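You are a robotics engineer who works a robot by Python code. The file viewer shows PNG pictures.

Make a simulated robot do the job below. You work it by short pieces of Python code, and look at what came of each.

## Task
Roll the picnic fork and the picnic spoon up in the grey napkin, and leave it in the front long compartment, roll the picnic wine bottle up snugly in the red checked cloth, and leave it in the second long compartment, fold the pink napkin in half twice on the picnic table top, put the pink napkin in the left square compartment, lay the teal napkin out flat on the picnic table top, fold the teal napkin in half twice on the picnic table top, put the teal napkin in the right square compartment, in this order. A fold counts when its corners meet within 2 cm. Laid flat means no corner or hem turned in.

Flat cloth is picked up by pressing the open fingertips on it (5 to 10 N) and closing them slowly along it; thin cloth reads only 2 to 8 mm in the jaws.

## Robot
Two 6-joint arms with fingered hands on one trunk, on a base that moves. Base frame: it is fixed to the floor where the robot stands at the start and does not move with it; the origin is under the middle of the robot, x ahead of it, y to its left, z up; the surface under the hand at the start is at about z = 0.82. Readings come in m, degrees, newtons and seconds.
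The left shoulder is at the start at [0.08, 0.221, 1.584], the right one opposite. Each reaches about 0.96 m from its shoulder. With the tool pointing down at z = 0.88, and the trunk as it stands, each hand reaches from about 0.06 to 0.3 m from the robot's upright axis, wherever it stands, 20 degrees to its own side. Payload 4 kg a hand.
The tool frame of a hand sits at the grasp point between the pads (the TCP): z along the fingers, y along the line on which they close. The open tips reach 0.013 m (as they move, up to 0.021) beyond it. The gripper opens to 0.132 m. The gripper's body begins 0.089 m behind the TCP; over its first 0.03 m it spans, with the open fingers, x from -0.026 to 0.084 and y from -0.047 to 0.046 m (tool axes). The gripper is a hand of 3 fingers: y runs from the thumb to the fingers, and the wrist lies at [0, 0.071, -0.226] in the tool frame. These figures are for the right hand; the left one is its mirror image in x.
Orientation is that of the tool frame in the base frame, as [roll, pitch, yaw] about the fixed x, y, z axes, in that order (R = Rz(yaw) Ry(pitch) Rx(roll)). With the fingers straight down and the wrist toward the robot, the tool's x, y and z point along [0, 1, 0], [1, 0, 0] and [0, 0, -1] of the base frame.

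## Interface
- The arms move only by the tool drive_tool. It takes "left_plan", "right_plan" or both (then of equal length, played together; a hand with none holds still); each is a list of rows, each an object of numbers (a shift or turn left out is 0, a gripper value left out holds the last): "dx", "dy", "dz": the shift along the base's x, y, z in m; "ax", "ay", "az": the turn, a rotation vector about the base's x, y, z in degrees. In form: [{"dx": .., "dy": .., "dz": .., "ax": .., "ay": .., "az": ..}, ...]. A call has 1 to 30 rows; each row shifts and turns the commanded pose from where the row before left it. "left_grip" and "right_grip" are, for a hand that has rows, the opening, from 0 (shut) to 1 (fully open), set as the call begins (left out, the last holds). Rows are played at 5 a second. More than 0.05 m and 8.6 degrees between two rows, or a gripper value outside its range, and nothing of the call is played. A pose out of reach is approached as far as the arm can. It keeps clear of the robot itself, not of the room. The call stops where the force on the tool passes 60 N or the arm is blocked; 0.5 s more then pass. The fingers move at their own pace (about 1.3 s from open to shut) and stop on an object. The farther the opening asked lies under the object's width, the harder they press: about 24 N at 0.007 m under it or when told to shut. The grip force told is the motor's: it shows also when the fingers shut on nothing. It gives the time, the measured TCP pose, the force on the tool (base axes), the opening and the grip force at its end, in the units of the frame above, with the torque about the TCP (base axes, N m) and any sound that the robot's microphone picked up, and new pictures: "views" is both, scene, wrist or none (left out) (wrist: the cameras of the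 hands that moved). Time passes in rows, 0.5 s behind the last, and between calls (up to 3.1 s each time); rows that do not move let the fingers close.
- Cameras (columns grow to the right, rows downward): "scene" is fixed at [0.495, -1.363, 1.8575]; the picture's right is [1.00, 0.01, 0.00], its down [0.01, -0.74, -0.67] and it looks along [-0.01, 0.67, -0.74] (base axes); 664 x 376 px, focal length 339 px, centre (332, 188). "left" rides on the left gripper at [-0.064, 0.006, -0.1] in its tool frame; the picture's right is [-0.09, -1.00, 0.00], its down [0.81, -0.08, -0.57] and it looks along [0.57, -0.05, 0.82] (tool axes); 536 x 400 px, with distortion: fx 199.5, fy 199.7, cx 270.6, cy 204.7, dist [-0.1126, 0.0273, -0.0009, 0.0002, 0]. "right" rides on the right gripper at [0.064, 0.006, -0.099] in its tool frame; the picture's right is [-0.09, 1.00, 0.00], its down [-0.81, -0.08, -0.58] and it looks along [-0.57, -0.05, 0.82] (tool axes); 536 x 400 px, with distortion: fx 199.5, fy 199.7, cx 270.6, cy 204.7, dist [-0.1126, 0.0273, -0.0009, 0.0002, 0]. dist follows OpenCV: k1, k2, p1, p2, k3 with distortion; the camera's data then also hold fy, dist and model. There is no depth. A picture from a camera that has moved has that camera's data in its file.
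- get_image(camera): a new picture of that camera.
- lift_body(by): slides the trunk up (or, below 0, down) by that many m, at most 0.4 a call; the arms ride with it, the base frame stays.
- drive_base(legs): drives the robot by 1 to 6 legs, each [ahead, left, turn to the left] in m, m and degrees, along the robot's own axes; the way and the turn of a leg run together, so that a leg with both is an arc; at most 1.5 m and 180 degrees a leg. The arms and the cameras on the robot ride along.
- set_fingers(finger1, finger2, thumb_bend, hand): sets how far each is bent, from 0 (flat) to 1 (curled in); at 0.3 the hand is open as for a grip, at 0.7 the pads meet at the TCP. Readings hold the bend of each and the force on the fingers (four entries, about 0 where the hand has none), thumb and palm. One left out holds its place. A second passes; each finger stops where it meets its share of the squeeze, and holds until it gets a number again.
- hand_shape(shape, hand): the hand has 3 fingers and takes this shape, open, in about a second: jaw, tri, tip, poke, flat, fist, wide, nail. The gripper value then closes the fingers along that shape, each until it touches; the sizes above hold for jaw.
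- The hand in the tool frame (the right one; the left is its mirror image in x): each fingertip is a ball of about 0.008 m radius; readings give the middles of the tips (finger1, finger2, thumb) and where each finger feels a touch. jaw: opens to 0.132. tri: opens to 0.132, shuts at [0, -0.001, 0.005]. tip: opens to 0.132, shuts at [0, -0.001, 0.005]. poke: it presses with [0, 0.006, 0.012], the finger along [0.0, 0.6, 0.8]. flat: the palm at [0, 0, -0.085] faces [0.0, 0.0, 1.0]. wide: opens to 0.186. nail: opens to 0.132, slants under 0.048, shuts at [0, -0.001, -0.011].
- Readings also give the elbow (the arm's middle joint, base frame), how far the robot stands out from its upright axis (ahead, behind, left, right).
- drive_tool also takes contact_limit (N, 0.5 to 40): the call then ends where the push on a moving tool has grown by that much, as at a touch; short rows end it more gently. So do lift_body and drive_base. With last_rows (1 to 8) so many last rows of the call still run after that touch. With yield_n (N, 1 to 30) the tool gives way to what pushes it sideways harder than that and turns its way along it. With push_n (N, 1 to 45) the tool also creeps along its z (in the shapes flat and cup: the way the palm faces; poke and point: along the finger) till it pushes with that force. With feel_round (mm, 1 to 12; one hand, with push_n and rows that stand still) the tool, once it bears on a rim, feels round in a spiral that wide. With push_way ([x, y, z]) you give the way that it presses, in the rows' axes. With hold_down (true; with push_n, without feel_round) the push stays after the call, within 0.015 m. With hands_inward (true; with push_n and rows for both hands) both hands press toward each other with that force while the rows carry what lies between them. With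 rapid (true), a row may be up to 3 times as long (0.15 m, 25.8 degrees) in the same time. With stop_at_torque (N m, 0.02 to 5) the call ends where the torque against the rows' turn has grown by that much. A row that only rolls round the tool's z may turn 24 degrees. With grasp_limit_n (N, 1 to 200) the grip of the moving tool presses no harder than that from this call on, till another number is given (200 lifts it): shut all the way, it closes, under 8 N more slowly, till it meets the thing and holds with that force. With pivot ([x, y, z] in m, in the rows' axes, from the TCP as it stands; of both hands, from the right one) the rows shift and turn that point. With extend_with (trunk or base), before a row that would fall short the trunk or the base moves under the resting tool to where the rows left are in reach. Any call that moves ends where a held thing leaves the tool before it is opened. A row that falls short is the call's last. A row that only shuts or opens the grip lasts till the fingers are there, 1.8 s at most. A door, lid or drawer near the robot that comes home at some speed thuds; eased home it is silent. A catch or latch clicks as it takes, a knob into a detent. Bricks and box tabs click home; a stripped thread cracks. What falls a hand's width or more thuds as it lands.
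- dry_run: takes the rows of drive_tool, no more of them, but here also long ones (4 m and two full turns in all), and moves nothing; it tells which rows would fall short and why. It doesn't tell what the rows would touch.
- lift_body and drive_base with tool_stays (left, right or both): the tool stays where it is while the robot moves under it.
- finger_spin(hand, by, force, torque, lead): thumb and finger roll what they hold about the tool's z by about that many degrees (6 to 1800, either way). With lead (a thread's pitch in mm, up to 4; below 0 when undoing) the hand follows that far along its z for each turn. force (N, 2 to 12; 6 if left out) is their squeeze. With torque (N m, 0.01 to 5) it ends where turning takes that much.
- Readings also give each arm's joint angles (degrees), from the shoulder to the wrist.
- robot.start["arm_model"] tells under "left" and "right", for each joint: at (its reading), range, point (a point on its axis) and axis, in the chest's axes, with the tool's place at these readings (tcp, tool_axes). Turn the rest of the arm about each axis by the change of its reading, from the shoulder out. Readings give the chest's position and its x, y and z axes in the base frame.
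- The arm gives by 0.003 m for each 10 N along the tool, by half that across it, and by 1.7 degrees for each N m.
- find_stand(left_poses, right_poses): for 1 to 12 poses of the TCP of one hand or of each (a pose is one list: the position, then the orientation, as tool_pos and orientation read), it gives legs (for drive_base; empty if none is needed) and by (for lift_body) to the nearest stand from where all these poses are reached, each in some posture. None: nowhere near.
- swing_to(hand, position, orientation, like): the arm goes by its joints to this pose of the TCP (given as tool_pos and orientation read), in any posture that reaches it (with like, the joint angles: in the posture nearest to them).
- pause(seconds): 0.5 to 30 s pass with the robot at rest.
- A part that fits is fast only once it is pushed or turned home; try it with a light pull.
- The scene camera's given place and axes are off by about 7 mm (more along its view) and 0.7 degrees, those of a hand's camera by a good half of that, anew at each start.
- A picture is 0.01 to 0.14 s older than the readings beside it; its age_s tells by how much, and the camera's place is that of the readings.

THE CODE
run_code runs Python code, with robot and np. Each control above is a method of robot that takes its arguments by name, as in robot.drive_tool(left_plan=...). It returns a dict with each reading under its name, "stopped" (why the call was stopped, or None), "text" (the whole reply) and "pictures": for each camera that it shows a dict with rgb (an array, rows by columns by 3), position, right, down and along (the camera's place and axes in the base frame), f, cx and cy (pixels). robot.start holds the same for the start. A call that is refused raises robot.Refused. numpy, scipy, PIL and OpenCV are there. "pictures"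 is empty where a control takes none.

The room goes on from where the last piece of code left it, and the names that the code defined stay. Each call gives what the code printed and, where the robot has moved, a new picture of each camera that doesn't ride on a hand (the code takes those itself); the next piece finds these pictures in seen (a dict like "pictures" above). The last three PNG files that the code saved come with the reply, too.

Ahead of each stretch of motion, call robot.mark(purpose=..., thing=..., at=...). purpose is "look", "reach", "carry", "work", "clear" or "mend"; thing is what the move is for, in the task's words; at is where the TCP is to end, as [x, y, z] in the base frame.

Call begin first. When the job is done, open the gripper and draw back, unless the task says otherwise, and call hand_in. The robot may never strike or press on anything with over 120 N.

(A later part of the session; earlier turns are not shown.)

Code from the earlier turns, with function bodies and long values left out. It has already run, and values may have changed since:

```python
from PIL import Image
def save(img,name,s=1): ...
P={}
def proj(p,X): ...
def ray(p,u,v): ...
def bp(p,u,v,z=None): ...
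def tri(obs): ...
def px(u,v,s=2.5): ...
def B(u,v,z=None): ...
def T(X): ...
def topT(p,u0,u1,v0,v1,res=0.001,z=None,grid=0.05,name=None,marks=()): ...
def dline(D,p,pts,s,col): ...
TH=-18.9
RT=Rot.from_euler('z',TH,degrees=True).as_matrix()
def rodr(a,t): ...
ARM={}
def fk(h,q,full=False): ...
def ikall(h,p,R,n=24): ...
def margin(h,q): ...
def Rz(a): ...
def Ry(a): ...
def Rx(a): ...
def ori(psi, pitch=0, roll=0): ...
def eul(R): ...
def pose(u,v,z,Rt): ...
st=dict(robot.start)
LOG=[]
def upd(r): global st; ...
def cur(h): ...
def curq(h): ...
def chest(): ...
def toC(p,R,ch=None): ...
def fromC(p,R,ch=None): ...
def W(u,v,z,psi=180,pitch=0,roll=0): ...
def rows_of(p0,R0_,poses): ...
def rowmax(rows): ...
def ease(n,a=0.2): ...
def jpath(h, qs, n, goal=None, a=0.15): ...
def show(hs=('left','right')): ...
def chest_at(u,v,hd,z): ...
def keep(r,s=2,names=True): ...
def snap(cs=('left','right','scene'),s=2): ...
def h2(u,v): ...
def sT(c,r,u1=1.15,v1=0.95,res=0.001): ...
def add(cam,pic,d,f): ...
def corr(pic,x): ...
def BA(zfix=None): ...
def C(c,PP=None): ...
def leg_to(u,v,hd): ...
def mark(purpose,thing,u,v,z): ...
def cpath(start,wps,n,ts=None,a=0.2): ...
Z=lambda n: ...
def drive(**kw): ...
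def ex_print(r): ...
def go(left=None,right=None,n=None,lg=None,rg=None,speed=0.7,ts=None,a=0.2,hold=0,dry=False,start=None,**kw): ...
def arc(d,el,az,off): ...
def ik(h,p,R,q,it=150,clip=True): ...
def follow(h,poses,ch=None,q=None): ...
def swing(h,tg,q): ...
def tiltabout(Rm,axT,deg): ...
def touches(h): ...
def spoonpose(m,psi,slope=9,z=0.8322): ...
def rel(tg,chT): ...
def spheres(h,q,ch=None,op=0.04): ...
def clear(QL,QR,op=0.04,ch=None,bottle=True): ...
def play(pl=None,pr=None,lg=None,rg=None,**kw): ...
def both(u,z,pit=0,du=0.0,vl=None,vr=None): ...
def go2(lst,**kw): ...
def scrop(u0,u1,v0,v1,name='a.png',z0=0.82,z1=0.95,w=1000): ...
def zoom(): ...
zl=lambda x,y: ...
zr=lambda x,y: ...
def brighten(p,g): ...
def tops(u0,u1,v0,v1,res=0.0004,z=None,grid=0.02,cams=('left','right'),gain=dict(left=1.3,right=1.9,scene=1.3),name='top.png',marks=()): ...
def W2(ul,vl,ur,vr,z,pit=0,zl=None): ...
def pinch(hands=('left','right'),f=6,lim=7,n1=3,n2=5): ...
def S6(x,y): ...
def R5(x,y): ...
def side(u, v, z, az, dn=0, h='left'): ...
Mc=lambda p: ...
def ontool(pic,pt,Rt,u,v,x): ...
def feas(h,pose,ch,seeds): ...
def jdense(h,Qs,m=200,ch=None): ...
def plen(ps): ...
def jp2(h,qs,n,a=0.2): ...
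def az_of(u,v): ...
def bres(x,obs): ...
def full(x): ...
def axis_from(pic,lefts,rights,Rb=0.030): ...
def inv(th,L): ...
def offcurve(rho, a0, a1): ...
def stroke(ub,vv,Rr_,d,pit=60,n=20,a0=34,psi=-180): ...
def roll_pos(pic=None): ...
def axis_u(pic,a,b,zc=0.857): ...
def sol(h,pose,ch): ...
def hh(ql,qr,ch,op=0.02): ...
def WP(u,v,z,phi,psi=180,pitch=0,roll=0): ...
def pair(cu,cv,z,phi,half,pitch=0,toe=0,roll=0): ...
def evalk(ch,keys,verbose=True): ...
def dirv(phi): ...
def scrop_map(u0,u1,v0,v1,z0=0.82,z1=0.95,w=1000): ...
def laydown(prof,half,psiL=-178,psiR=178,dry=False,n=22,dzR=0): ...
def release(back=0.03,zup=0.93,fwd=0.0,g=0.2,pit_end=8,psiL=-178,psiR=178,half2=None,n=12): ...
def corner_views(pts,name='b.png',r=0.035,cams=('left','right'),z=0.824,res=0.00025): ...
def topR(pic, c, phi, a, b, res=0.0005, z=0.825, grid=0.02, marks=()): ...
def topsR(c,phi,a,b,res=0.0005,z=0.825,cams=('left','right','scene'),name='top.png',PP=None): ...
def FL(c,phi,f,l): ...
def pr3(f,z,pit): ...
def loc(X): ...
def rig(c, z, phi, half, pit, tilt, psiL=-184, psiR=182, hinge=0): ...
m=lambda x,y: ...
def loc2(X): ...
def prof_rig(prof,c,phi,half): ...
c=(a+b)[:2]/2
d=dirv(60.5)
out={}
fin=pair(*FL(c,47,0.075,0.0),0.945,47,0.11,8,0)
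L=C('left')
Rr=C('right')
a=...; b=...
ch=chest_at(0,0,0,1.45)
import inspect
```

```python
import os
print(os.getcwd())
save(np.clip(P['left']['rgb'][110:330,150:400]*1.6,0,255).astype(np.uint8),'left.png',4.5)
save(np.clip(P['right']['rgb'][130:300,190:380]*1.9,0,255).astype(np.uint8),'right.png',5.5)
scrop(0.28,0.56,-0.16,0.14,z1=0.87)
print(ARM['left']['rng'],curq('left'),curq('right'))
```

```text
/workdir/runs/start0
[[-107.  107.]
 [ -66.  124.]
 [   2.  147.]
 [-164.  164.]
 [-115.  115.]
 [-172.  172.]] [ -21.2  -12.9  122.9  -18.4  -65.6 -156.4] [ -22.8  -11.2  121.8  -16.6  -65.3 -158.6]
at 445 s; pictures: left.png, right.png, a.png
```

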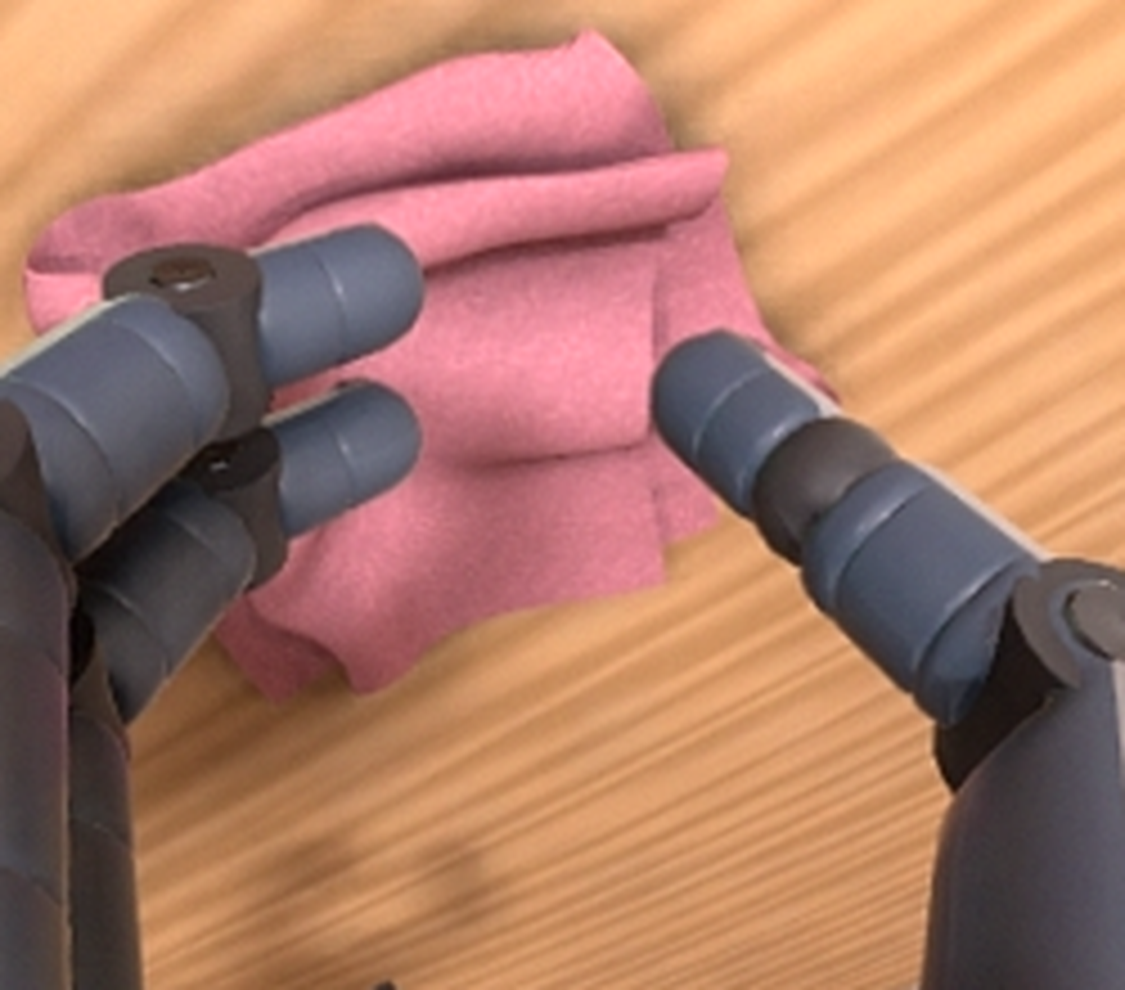

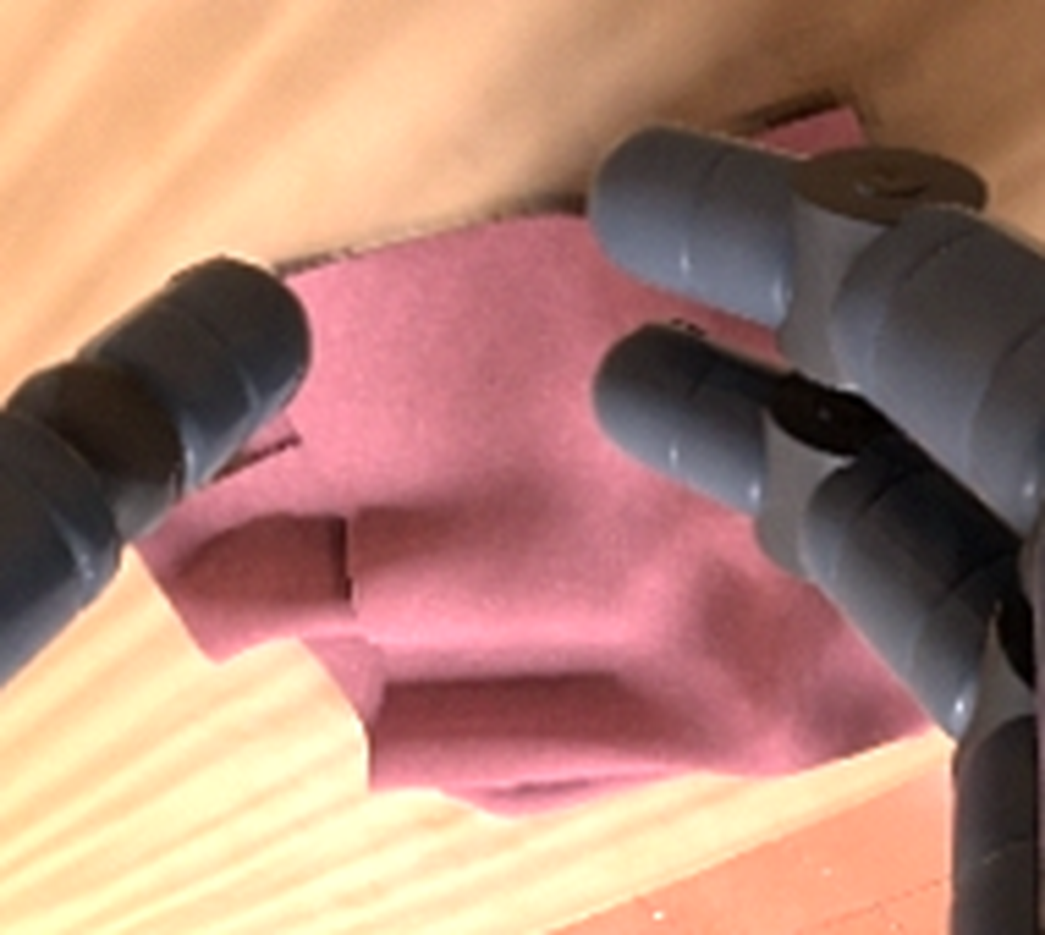

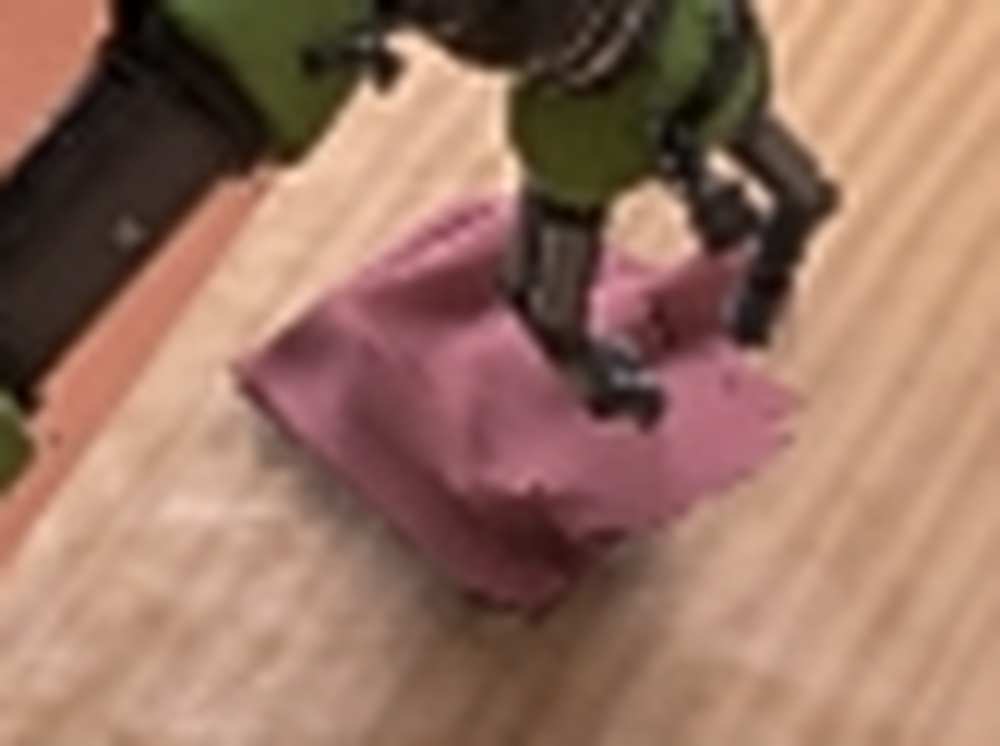

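```python
PK0={k:dict(v) for k,v in P.items()}
leg=leg_to(-0.085,0.19,-22);print(leg)
# path of the base
x,y,h=st['robot x, y, heading']
for s in np.linspace(0,1,6):
    th=np.radians(leg[2]*s);V=np.eye(2) if s==0 else np.array([[np.sin(th),-(1-np.cos(th))],[1-np.cos(th),np.sin(th)]])/th
    p=np.array([x,y])+Rz(h)[:2,:2]@V@(np.array(leg[:2])*s);print(T(np.r_[p,0]).round(3),round(h+leg[2]*s-TH,1))
mark('mend','pink napkin',0.37,0.07,0.944)
r=upd(robot.drive_base(legs=[leg]));print(r['stopped']);show()
snap()
save(np.clip(P['left']['rgb'][110:330,150:400]*1.6,0,255).astype(np.uint8),'left.png',4.5)
save(np.clip(P['right']['rgb'][110:330,140:390]*1.9,0,255).astype(np.uint8),'right.png',4.5)
tops(0.28,0.56,-0.16,0.16,res=0.0005,z=0.83,cams=('left','right'),name='top.png')
```

```text
[-0.10259371488880276, 0.6118861237529464, -67.4]
[ 0.127 -0.356  0.   ] 45.4
[ 0.035 -0.273  0.   ] 31.9
[-0.036 -0.171  0.   ] 18.4
[-0.081 -0.056  0.   ] 5.0
[-0.097  0.067  0.   ] -8.5
[-0.085  0.19   0.   ] -22.0
None
left uvz [0.382 0.129 0.943] z-ax [ 0.13 -0.05 -0.99] y-ax [-0.93  0.35 -0.14] F [ 0.1 -0.1 -0.2] open 0.029 grip 0.0 q [ -21.  -13.  123.  -18.  -66. -156.] ff [0.1, 0.0, 0.1, 0.0, 0.0, 0.1]
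right uvz [ 0.305 -0.078  0.946] z-ax [ 0.13 -0.04 -0.99] y-ax [-0.93  0.34 -0.14] F [ 0.4 -0.3  0.2] open 0.0287 grip 0.1 q [ -23.  -11.  122.  -17.  -65. -159.] ff [0.1, 0.1, 0.0, 0.1, 0.0, 0.1]
t 449.1 stopped None base [-0.082  0.189] -22.0 chest z 1.4505
at 449 s; pictures: scene, left.png, right.png, top.png
```

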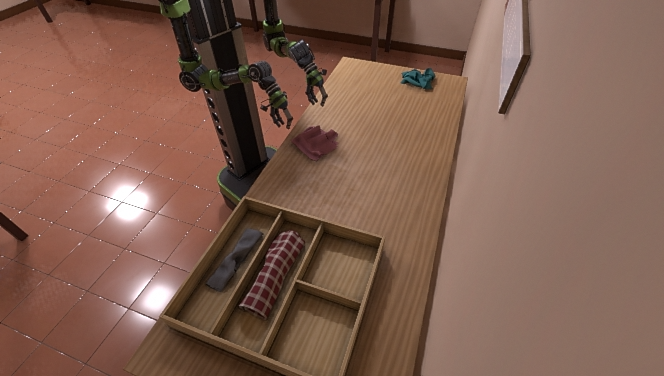

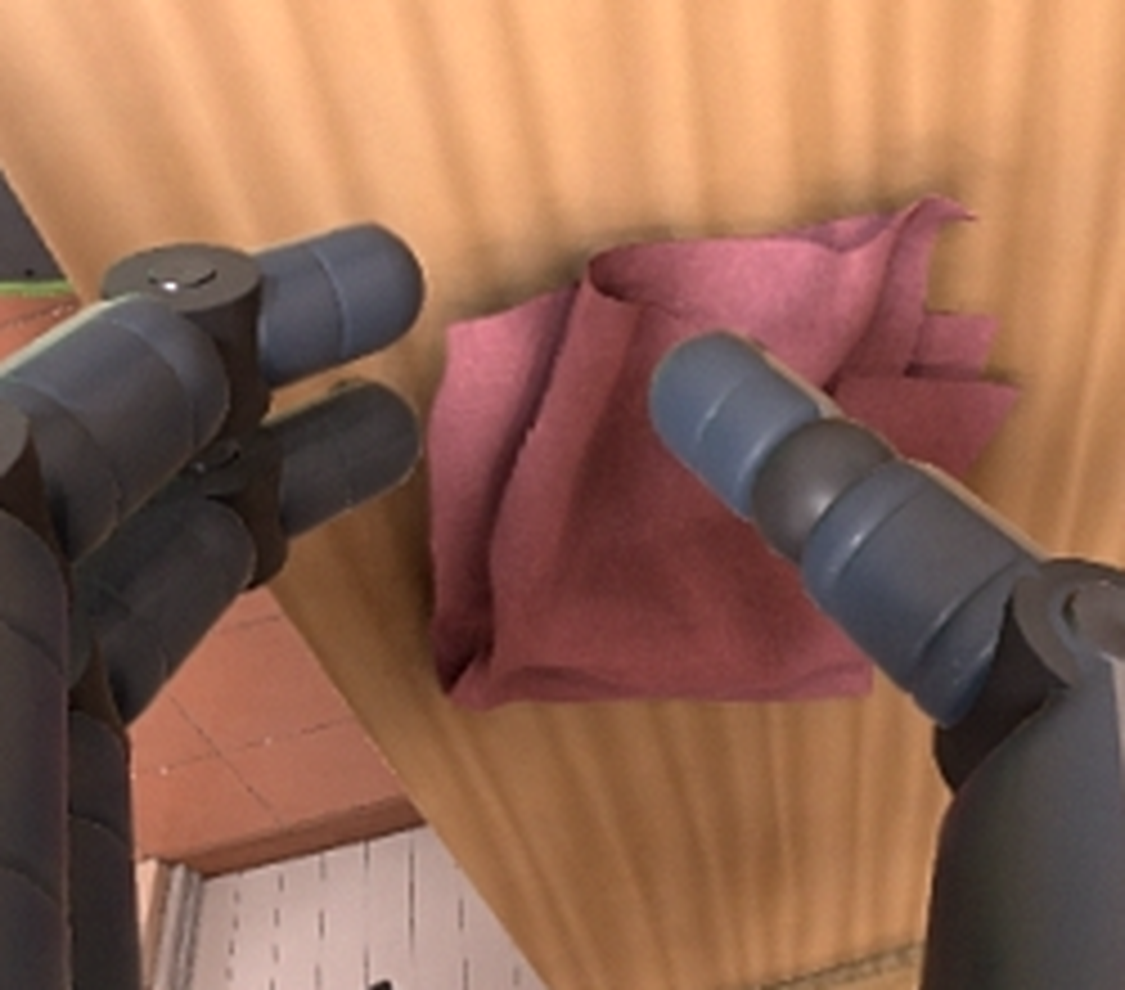

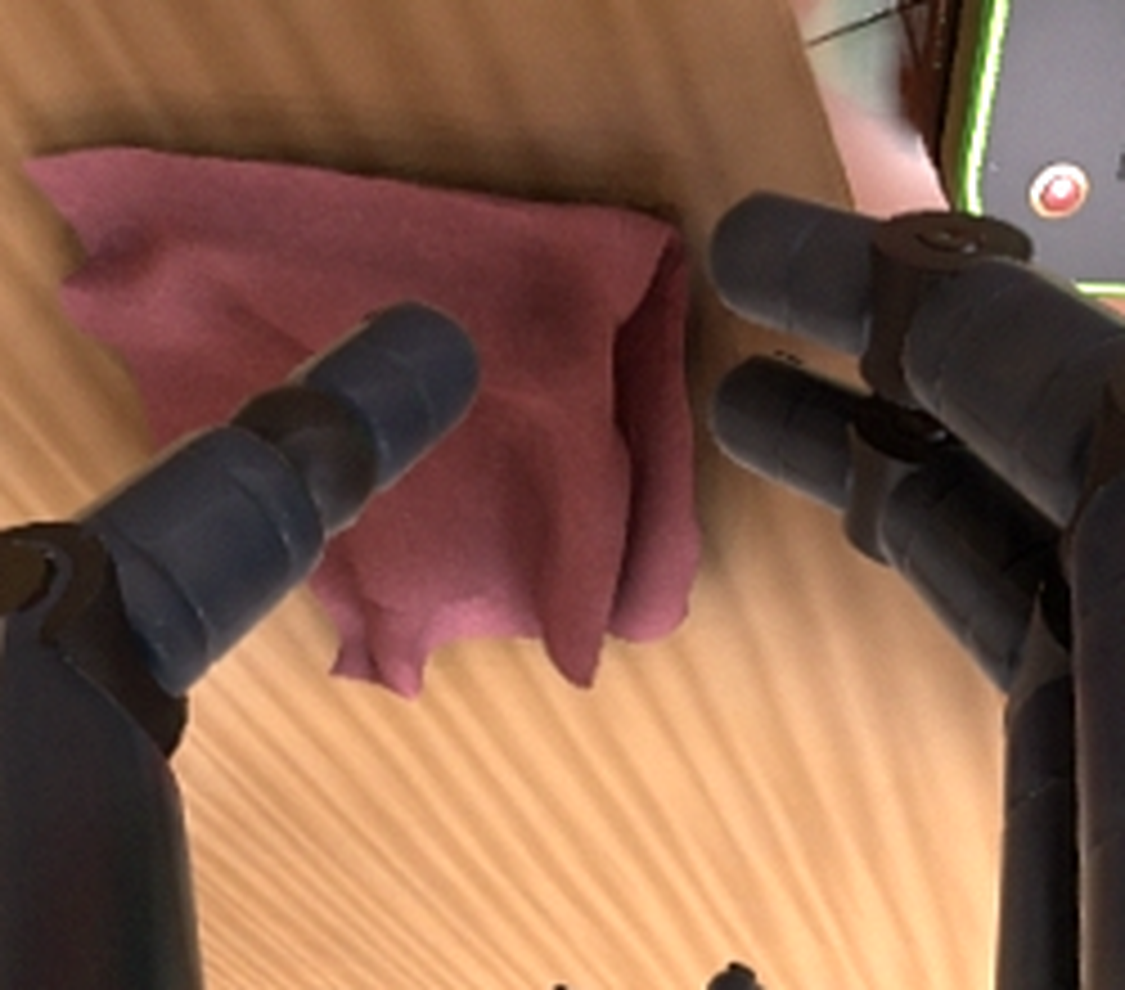

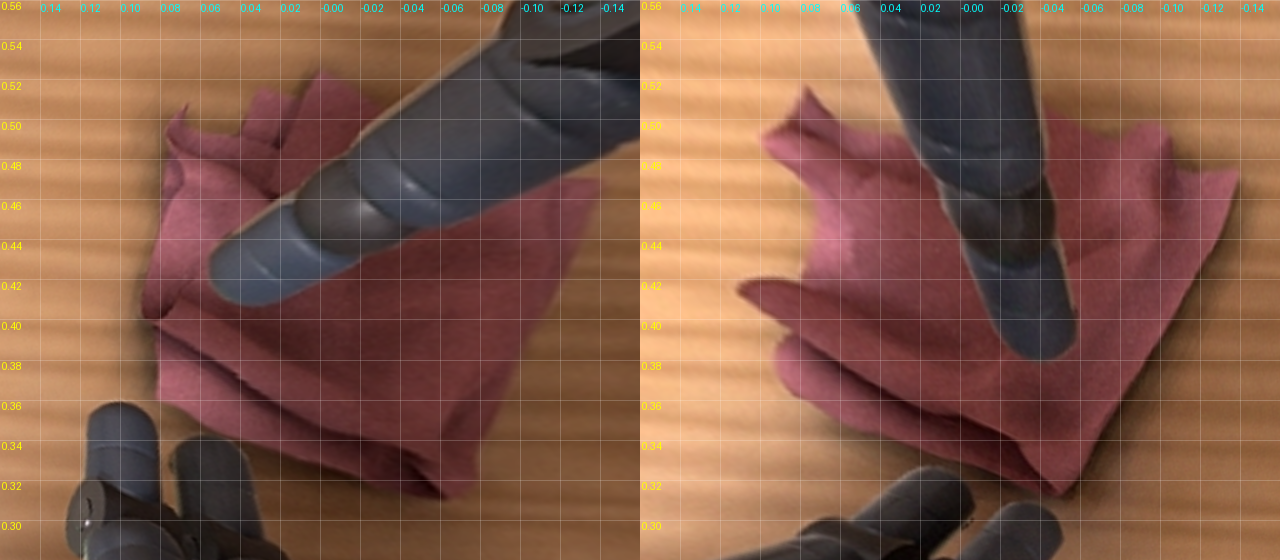

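```python
print([k for k in st if k.startswith('left')])
print(type(LOG),len(LOG),type(LOG[-1]))
rows=set()
for L in LOG:
    try:
        for h in('left','right'):
            ks=[k for k in L if k.startswith(h) and 'tip' in k]
            if ks: rows.add((round(L[h+'_opening'],3),str(np.round(np.array(L[ks[0]]).ravel(),3).tolist()),h))
    except Exception as e: pass
print(len(rows))
print(st['left_opening'],[ (k,st[k]) for k in st if 'tip' in k])
topsR((0.39,-0.01),-22,0.13,0.12,res=0.0004,z=0.835,cams=('left','right'))
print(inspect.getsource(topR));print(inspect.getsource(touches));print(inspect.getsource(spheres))
```

```text
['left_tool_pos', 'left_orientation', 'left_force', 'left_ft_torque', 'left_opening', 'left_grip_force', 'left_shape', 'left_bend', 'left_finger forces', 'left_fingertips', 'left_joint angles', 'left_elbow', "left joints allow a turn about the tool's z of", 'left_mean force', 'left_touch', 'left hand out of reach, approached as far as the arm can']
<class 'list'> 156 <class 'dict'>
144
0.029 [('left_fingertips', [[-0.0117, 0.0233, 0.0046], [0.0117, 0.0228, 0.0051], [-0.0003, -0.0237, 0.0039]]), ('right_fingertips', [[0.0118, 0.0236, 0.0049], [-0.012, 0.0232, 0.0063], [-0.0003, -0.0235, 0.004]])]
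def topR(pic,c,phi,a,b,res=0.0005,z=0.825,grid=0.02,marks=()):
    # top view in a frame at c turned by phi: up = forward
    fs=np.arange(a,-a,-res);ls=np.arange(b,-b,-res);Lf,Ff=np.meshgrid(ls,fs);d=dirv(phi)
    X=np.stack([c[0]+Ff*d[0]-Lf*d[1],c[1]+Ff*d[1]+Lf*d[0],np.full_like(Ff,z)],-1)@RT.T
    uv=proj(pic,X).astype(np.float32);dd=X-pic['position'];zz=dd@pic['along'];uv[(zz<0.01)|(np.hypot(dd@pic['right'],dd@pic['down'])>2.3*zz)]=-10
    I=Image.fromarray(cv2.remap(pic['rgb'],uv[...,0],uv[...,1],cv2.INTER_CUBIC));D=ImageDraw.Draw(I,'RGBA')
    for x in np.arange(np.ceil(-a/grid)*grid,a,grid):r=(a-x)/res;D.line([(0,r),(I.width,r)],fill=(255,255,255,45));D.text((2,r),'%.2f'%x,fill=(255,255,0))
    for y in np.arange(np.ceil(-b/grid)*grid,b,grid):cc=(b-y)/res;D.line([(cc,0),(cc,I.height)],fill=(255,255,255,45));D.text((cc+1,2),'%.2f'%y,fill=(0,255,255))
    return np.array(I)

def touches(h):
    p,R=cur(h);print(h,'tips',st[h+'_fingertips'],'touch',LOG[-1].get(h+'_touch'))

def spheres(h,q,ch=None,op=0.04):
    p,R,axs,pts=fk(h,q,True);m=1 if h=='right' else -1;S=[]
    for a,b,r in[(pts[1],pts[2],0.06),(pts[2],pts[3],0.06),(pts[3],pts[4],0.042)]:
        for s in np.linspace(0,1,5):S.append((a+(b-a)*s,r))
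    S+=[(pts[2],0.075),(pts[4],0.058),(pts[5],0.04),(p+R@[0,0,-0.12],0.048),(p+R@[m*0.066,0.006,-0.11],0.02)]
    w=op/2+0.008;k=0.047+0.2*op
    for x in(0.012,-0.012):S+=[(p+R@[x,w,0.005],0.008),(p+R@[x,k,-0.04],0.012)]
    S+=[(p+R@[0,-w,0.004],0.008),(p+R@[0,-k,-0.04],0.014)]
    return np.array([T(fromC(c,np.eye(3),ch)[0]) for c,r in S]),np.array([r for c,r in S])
at 449 s; pictures: top.png
```

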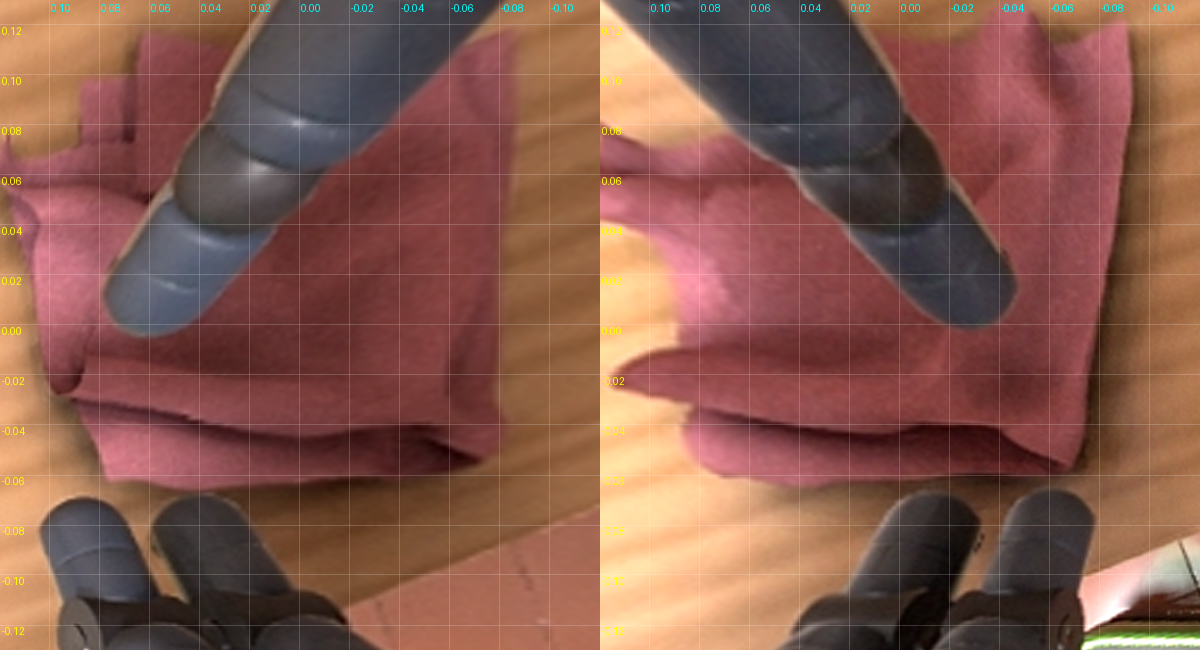

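```python
for r_ in sorted(rows)[::6]:print(r_)
c0=(0.39,-0.01);ph=-22
ch=chest_at(-0.082,0.189,-22,1.45)
for half in(0.055,0.06):
  for toe in(2,8,15):
    cc=FL(c0,ph,-0.035,0.005)
    print(half,toe);evalk(ch,[pair(*cc,0.84,ph,half,4,toe),pair(*cc,1.0,ph,half,4,toe)])
```

```text
(0.0, '[-0.011, 0.005, 0.005, 0.012, 0.005, 0.005, 0.0, -0.005, 0.003]', 'left')
(0.0, '[-0.012, 0.003, 0.005, 0.012, 0.004, 0.004, 0.0, -0.003, 0.003]', 'left')
(0.0, '[-0.012, 0.005, -0.013, 0.012, 0.005, -0.013, 0.0, -0.006, -0.014]', 'left')
(0.0, '[-0.012, 0.006, 0.006, 0.012, 0.006, 0.006, 0.0, -0.006, 0.003]', 'left')
(0.0, '[-0.013, 0.004, 0.005, 0.012, 0.002, 0.006, 0.001, -0.007, 0.005]', 'left')
(0.0, '[0.012, 0.005, 0.004, -0.011, 0.004, 0.005, 0.0, -0.008, 0.003]', 'right')
(0.0, '[0.012, 0.006, 0.005, -0.012, 0.009, 0.005, -0.0, -0.006, 0.003]', 'right')
(0.0, '[0.012, 0.008, 0.006, -0.012, 0.009, 0.005, -0.0, -0.008, 0.004]', 'right')
(0.003, '[-0.012, 0.006, 0.004, 0.012, 0.008, 0.005, -0.0, -0.007, 0.002]', 'left')
(0.004, '[-0.012, 0.008, 0.004, 0.012, 0.005, 0.006, 0.0, -0.009, 0.004]', 'left')
(0.004, '[0.012, 0.009, 0.006, -0.012, 0.009, 0.005, -0.001, -0.01, 0.002]', 'right')
(0.005, '[0.012, 0.009, 0.005, -0.012, 0.009, 0.005, 0.0, -0.011, 0.003]', 'right')
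(0.013, '[-0.012, 0.012, 0.004, 0.012, 0.014, 0.004, 0.0, -0.013, 0.002]', 'left')
(0.019, '[-0.012, 0.016, 0.005, 0.012, 0.018, 0.005, 0.0, -0.018, 0.004]', 'left')
(0.021, '[-0.012, 0.018, 0.005, 0.012, 0.017, 0.004, 0.0, -0.019, 0.004]', 'left')
(0.022, '[0.011, 0.018, 0.006, -0.012, 0.018, 0.005, 0.0, -0.02, 0.004]', 'right')
(0.025, '[0.012, 0.022, 0.005, -0.012, 0.021, 0.005, 0.0, -0.023, 0.005]', 'right')
(0.027, '[-0.011, 0.021, 0.006, 0.012, 0.021, 0.005, -0.0, -0.023, 0.004]', 'left')
(0.029, '[-0.012, 0.023, 0.005, 0.012, 0.023, 0.005, -0.0, -0.024, 0.004]', 'left')
(0.035, '[0.013, 0.025, 0.005, -0.012, 0.026, 0.005, 0.0, -0.026, 0.004]', 'right')
(0.048, '[-0.012, 0.034, 0.006, 0.012, 0.035, 0.005, -0.0, -0.027, 0.003]', 'left')
(0.052, '[-0.012, 0.033, 0.004, 0.012, 0.034, 0.004, -0.0, -0.034, 0.003]', 'left')
(0.078, '[-0.012, 0.047, 0.004, 0.012, 0.047, 0.006, -0.0, -0.048, 0.005]', 'left')
(0.105, '[-0.012, 0.06, 0.005, 0.012, 0.061, 0.005, 0.0, -0.062, 0.004]', 'left')
0.055 2
     [-29, -4, 98, -25, -57, -142] [-28, -5, 99, -24, -57, -143] hh -0.011
     [-29, 1, 120, -21, -82, -153] [-28, 0, 121, -20, -82, -154] hh -0.011
0.055 8
     [-30, -4, 97, -29, -60, -135] [-29, -4, 98, -28, -60, -136] hh -0.026
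     [-30, 1, 120, -25, -84, -148] [-29, 1, 120, -24, -84, -148] hh -0.026
0.055 15
     [-31, -3, 97, -33, -64, -127] [-30, -3, 97, -32, -63, -128] hh -0.043
     [-31, 2, 119, -29, -87, -141] [-30, 2, 119, -29, -87, -142] hh -0.043
0.06 2
     [-28, -5, 98, -25, -57, -143] [-27, -5, 99, -24, -56, -144] hh -0.001
     [-28, 0, 121, -21, -82, -154] [-27, 0, 121, -20, -82, -155] hh -0.001
0.06 8
     [-29, -4, 98, -29, -60, -135] [-28, -4, 98, -28, -59, -137] hh -0.016
     [-29, 1, 120, -25, -84, -148] [-28, 0, 121, -24, -84, -149] hh -0.016
0.06 15
     [-30, -3, 97, -33, -64, -127] [-29, -4, 98, -32, -63, -129] hh -0.033
     [-30, 2, 119, -29, -87, -142] [-29, 1, 120, -28, -87, -143] hh -0.033
at 449 s; pictures: none, as the robot has not moved
```

```python
pl=FL(c0,ph,-0.040,0.058);pr=FL(c0,ph,-0.050,-0.054)
L1=WP(*pl,0.8385,ph,-184,5,-6);R1=WP(*pr,0.8385,ph,184,7,6)
evalk(ch,[(L1,R1)])
up=lambda w,dz:(w[0]+[0,0,dz],w[1])
mark('mend','pink napkin',*pl,0.838)
go([up(L1,0.04),L1],[up(R1,0.04),R1],n=11,lg=0.43,rg=0.27,ts=[0,1,1.7])
show();snap();zoom()
```

```text
[-26, -7, 100, -15, -50, -151] [-25, -11, 103, -16, -47, -151] hh 0.042
left uvz [0.375 0.06  0.839] z-ax [ 0.04 -0.13 -0.99] y-ax [-0.9   0.43 -0.09] F [-0.1  0.9  0.7] open 0.0556 grip 0.0 q [ -25.   -8.  101.  -15.  -50. -151.] ff [0.9, 0.0, 0.1, 0.1, 0.1, 0.0]
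right uvz [ 0.323 -0.041  0.839] z-ax [ 0.15  0.05 -0.99] y-ax [-0.94  0.32 -0.13] F [ 0.8  0.8 -0.2] open 0.0345 grip 0.0 q [ -26.  -11.  103.  -17.  -48. -150.] ff [0.5, 0.1, 0.1, 0.0, 0.1, 0.1]
t 451.8 stopped None base [-0.082  0.189] -22.0 chest z 1.4507
at 452 s; pictures: scene, right.png, left.png
```

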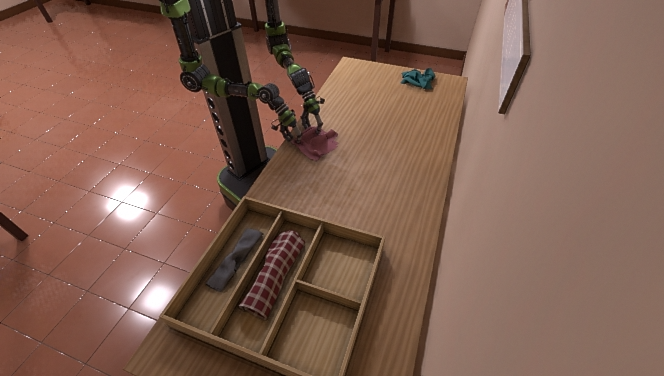

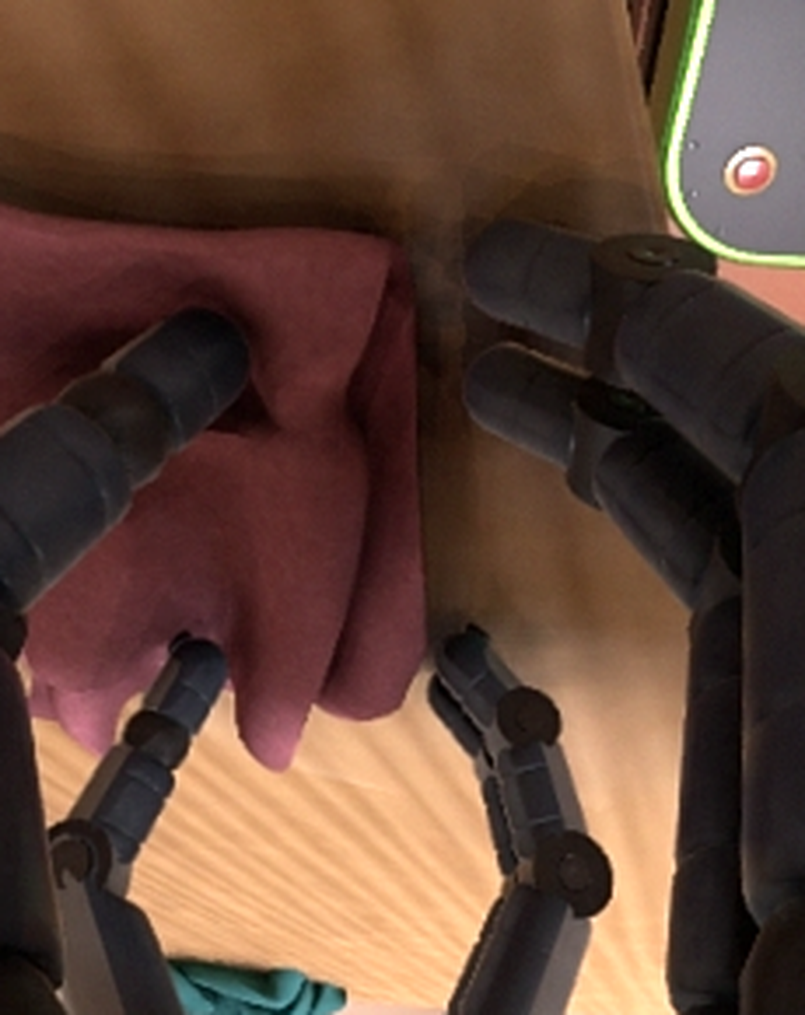

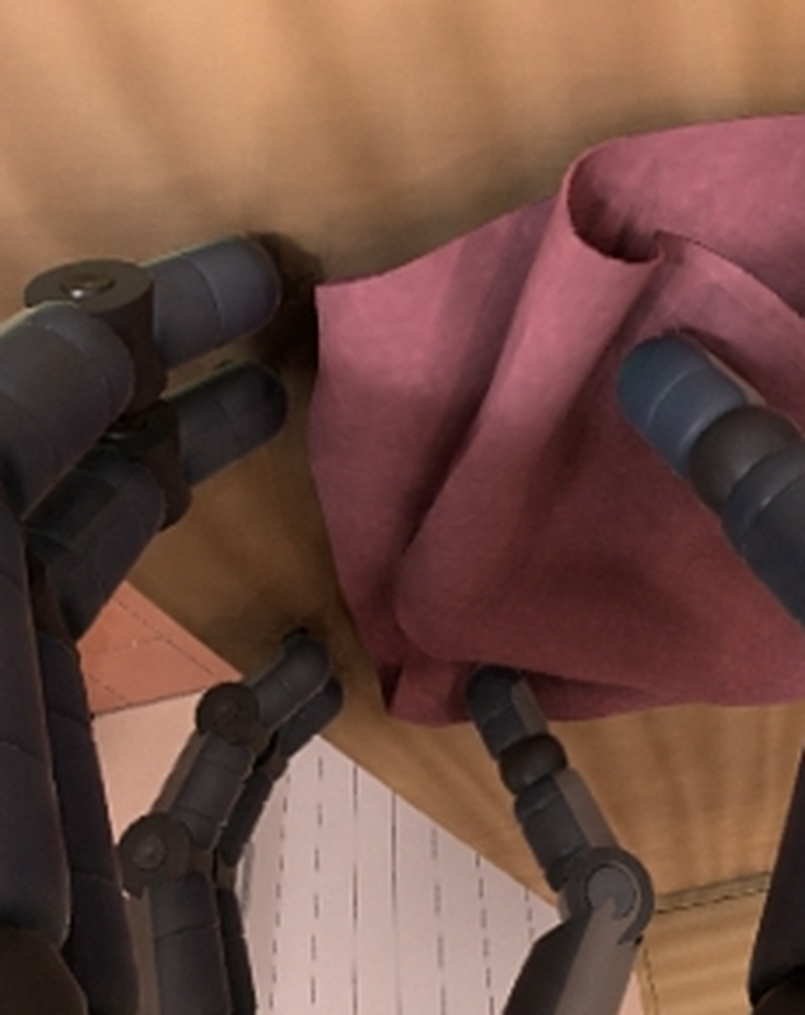

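```python
mark('mend','pink napkin',*pl,0.836)
L2=WP(*FL(c0,ph,-0.042,0.057),0.8362,ph,-184,4,-6);R2=WP(*FL(c0,ph,-0.047,-0.054),0.8365,ph,184,5,6)
go(L2,R2,n=4,lg=0.17,rg=0.1,grasp_limit_n=7,hold=1)
show();snap();zoom()
```

```text
left uvz [0.372 0.059 0.837] z-ax [ 0.03 -0.13 -0.99] y-ax [-0.9   0.43 -0.08] F [-0.5 -0.8  1.3] open 0.0186 grip 1.8 q [ -25.   -8.  101.  -14.  -50. -152.] ff [0.7, 0.1, 0.1, 0.0, 0.0, 0.0]
right uvz [ 0.327 -0.043  0.835] z-ax [ 0.12  0.06 -0.99] y-ax [-0.94  0.31 -0.1 ] F [-0.4 -0.4  1.5] open 0.0119 grip 2.1 q [ -24.   -9.  102.  -14.  -49. -153.] ff [0.5, 0.0, 0.1, 0.0, 0.0, 0.0]
t 453.4 stopped None base [-0.082  0.189] -22.0 chest z 1.4507
at 455 s; pictures: scene, right.png, left.png
```

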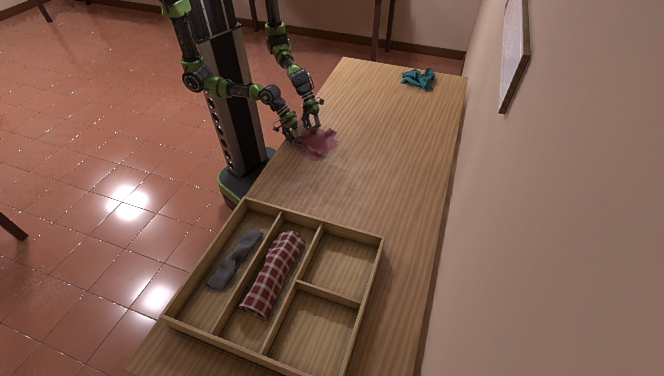

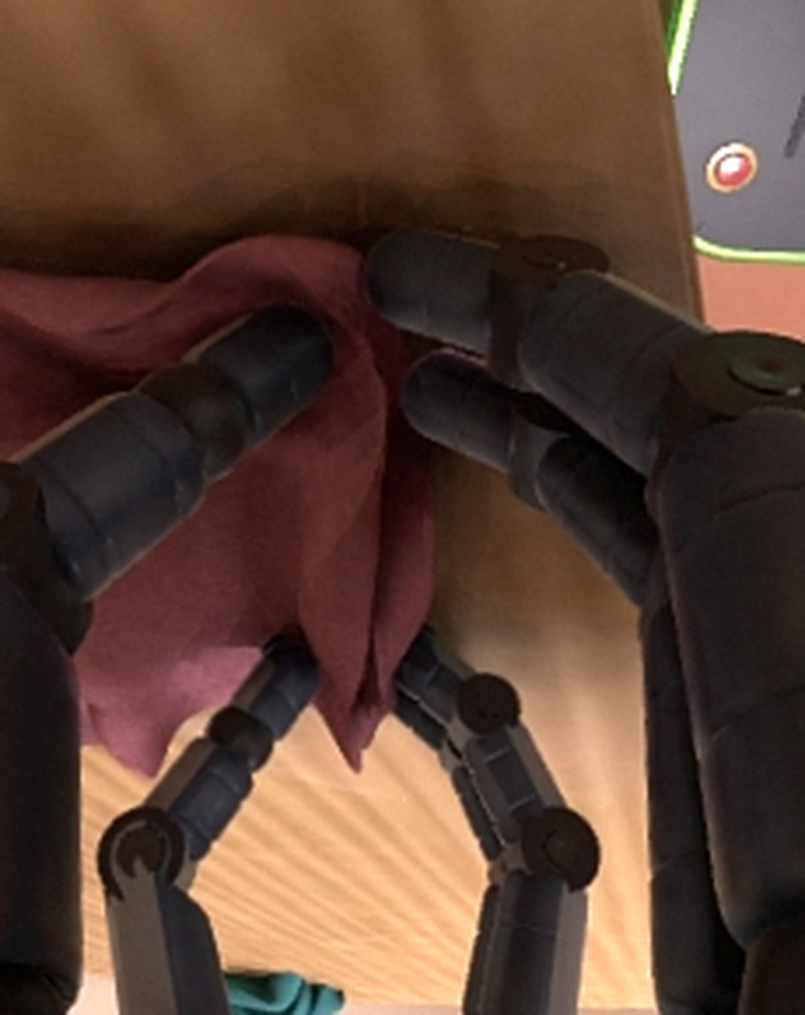

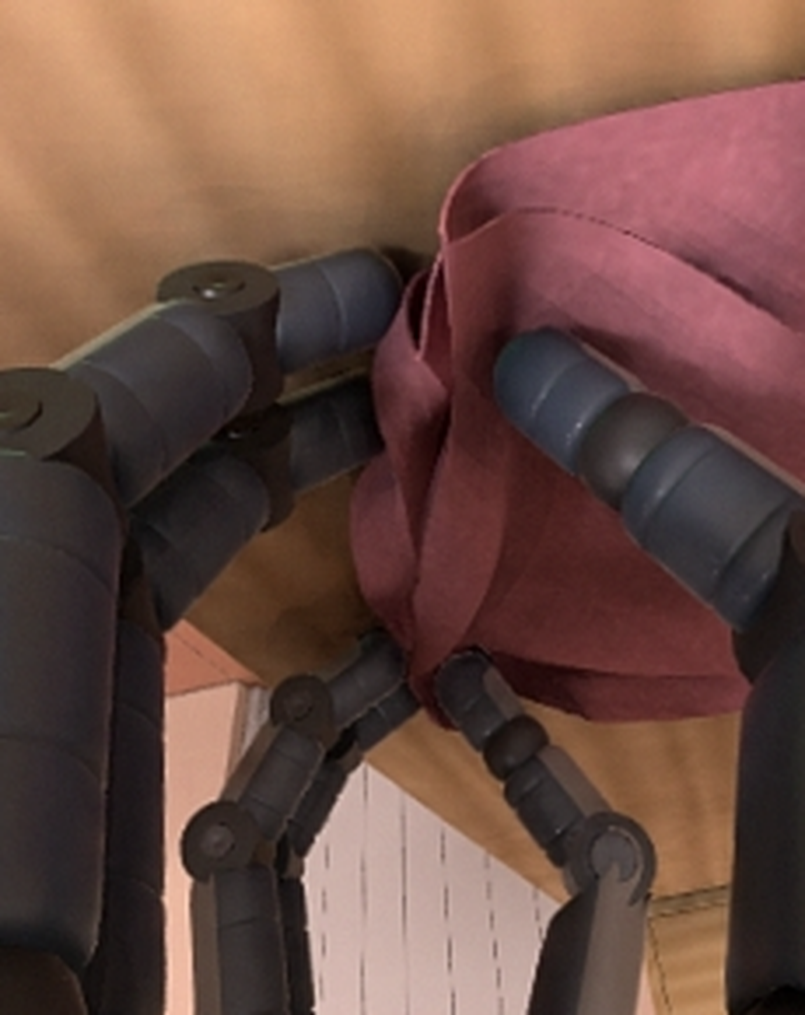

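```python
drive(left_plan=Z(3),right_plan=Z(3),left_grip=0,right_grip=0,grasp_limit_n=9)
show();snap();zoom()
```

```text
left uvz [0.372 0.059 0.837] z-ax [ 0.03 -0.13 -0.99] y-ax [-0.9   0.43 -0.08] F [ 0.8 -0.2  1.9] open 0.0108 grip 6.4 q [ -25.   -8.  101.  -14.  -50. -152.] ff [0.0, 0.0, 0.1, 0.1, 0.0, 0.0]
right uvz [ 0.327 -0.043  0.835] z-ax [ 0.12  0.06 -0.99] y-ax [-0.94  0.31 -0.1 ] F [-0.2  0.3  1.6] open 0.0079 grip 9.0 q [ -24.   -9.  102.  -14.  -48. -153.] ff [0.5, 0.0, 0.0, 0.1, 0.0, 0.1]
t 456.3 stopped None base [-0.082  0.189] -22.0 chest z 1.4507
at 456 s; pictures: scene, right.png, left.png
```

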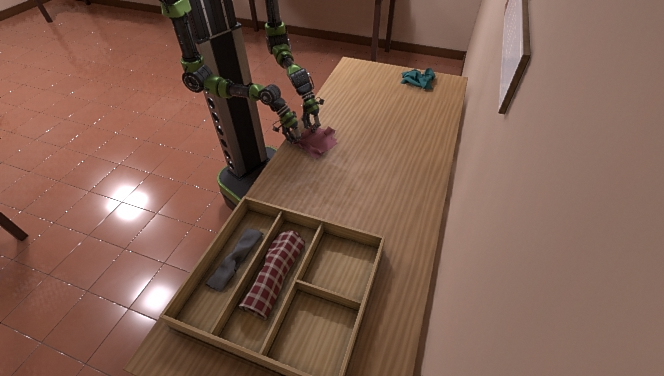

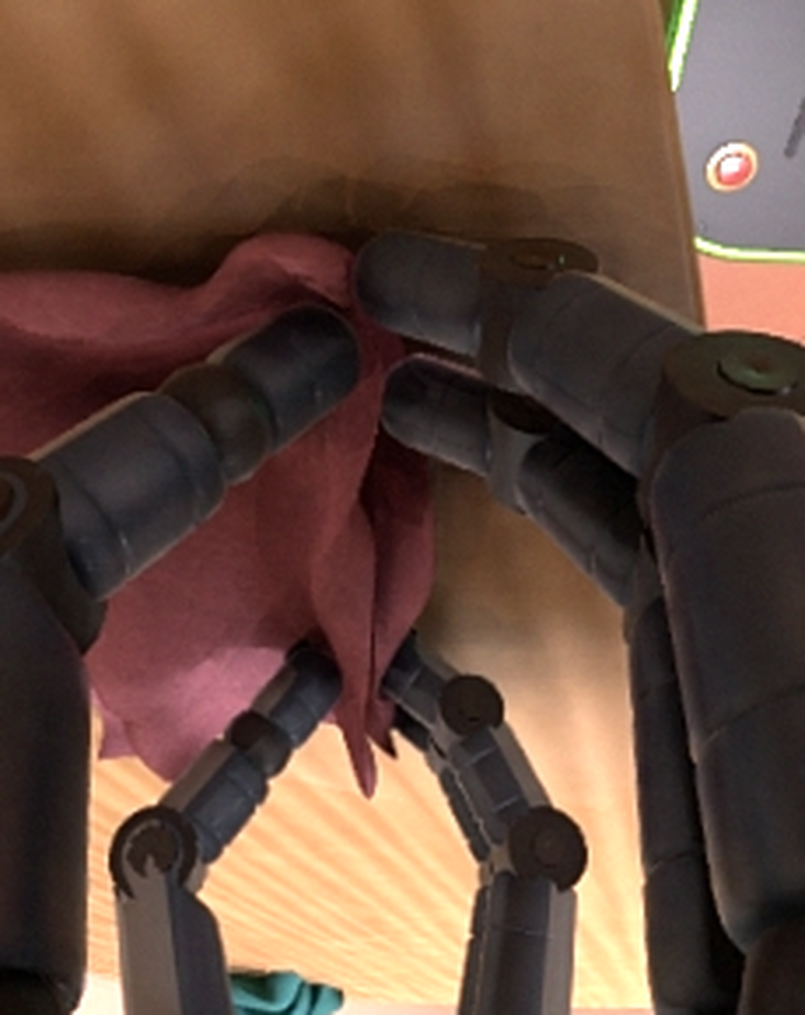

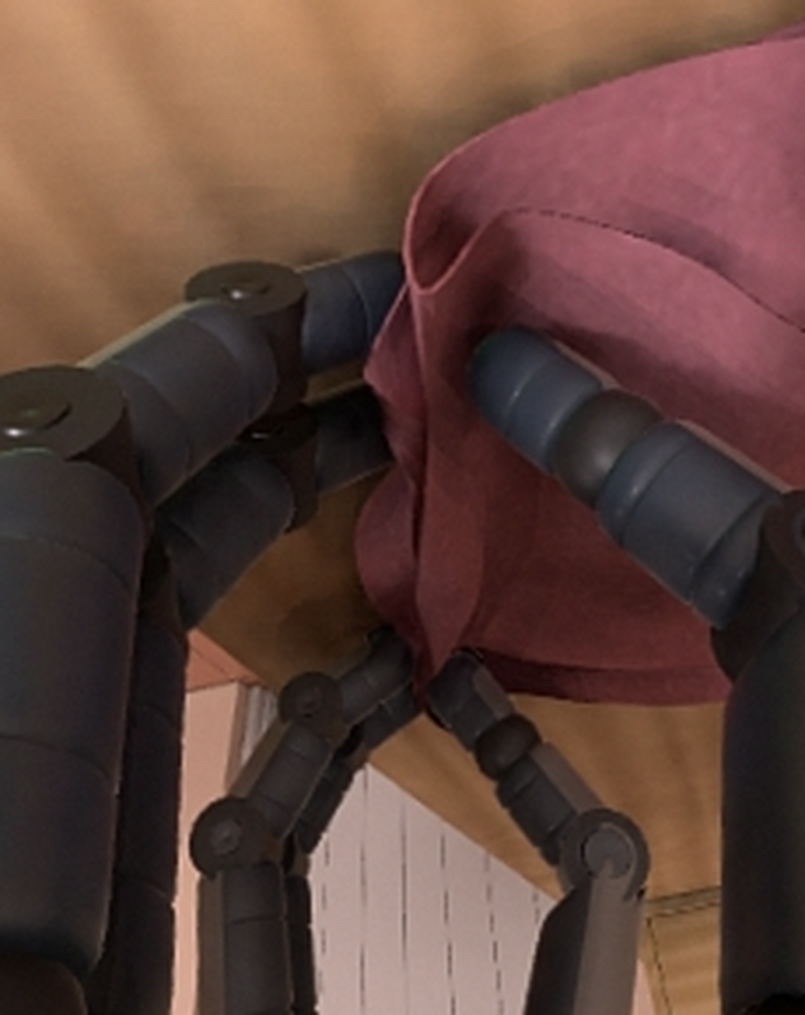

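```python
def pairw(c,z,phi,half,pit,psi=184,roll=6,dzR=0):
    return WP(*FL(c,phi,0,half),z,phi,-psi,pit,-roll),WP(*FL(c,phi,0,-half),z+dzR,phi,psi,pit,roll)
a=T(cur('left')[0]);b=T(cur('right')[0]);cc=(a+b)[:2]/2;print(cc,np.linalg.norm((a-b)[:2]),np.degrees(np.arctan2(-(a-b)[0],(a-b)[1])))
c1=FL(cc,-23,0.10,0)
mark('mend','pink napkin',*FL(c1,-23,0,0.056),1.02)
go2([pairw(FL(cc,-23,0.012,0),0.87,-23.5,0.056,4),pairw(FL(cc,-23,0.06,0),0.96,-23,0.056,3),pairw(c1,1.02,-23,0.056,2)],n=13,lg=0,rg=0,grasp_limit_n=14)
show();snap();zoom()
scrop(0.36,0.54,-0.16,0.10,z1=1.05)
```

```text
[0.349 0.008] 0.11081416876916053 -23.905832647401283
left uvz [0.465 0.019 1.02 ] z-ax [-0.01 -0.11 -0.99] y-ax [-0.89  0.45 -0.04] F [-0.4 -1.1 -0.5] open 0.0088 grip 6.1 q [ -19.   13.  109.   -5.  -79. -164.] ff [0.0, 0.1, 0.1, 0.0, 0.0, 0.1]
right uvz [ 0.419 -0.082  1.019] z-ax [ 0.07  0.08 -0.99] y-ax [-0.94  0.33 -0.04] F [-0.8  1.   0.2] open 0.0052 grip 14.1 q [ -18.   12.  110.   -6.  -80. -164.] ff [0.1, 0.0, 0.0, 0.0, 0.0, 0.0]
t 459.9 stopped None base [-0.082  0.189] -22.0 chest z 1.4501
at 460 s; pictures: scene, right.png, left.png, a.png
```

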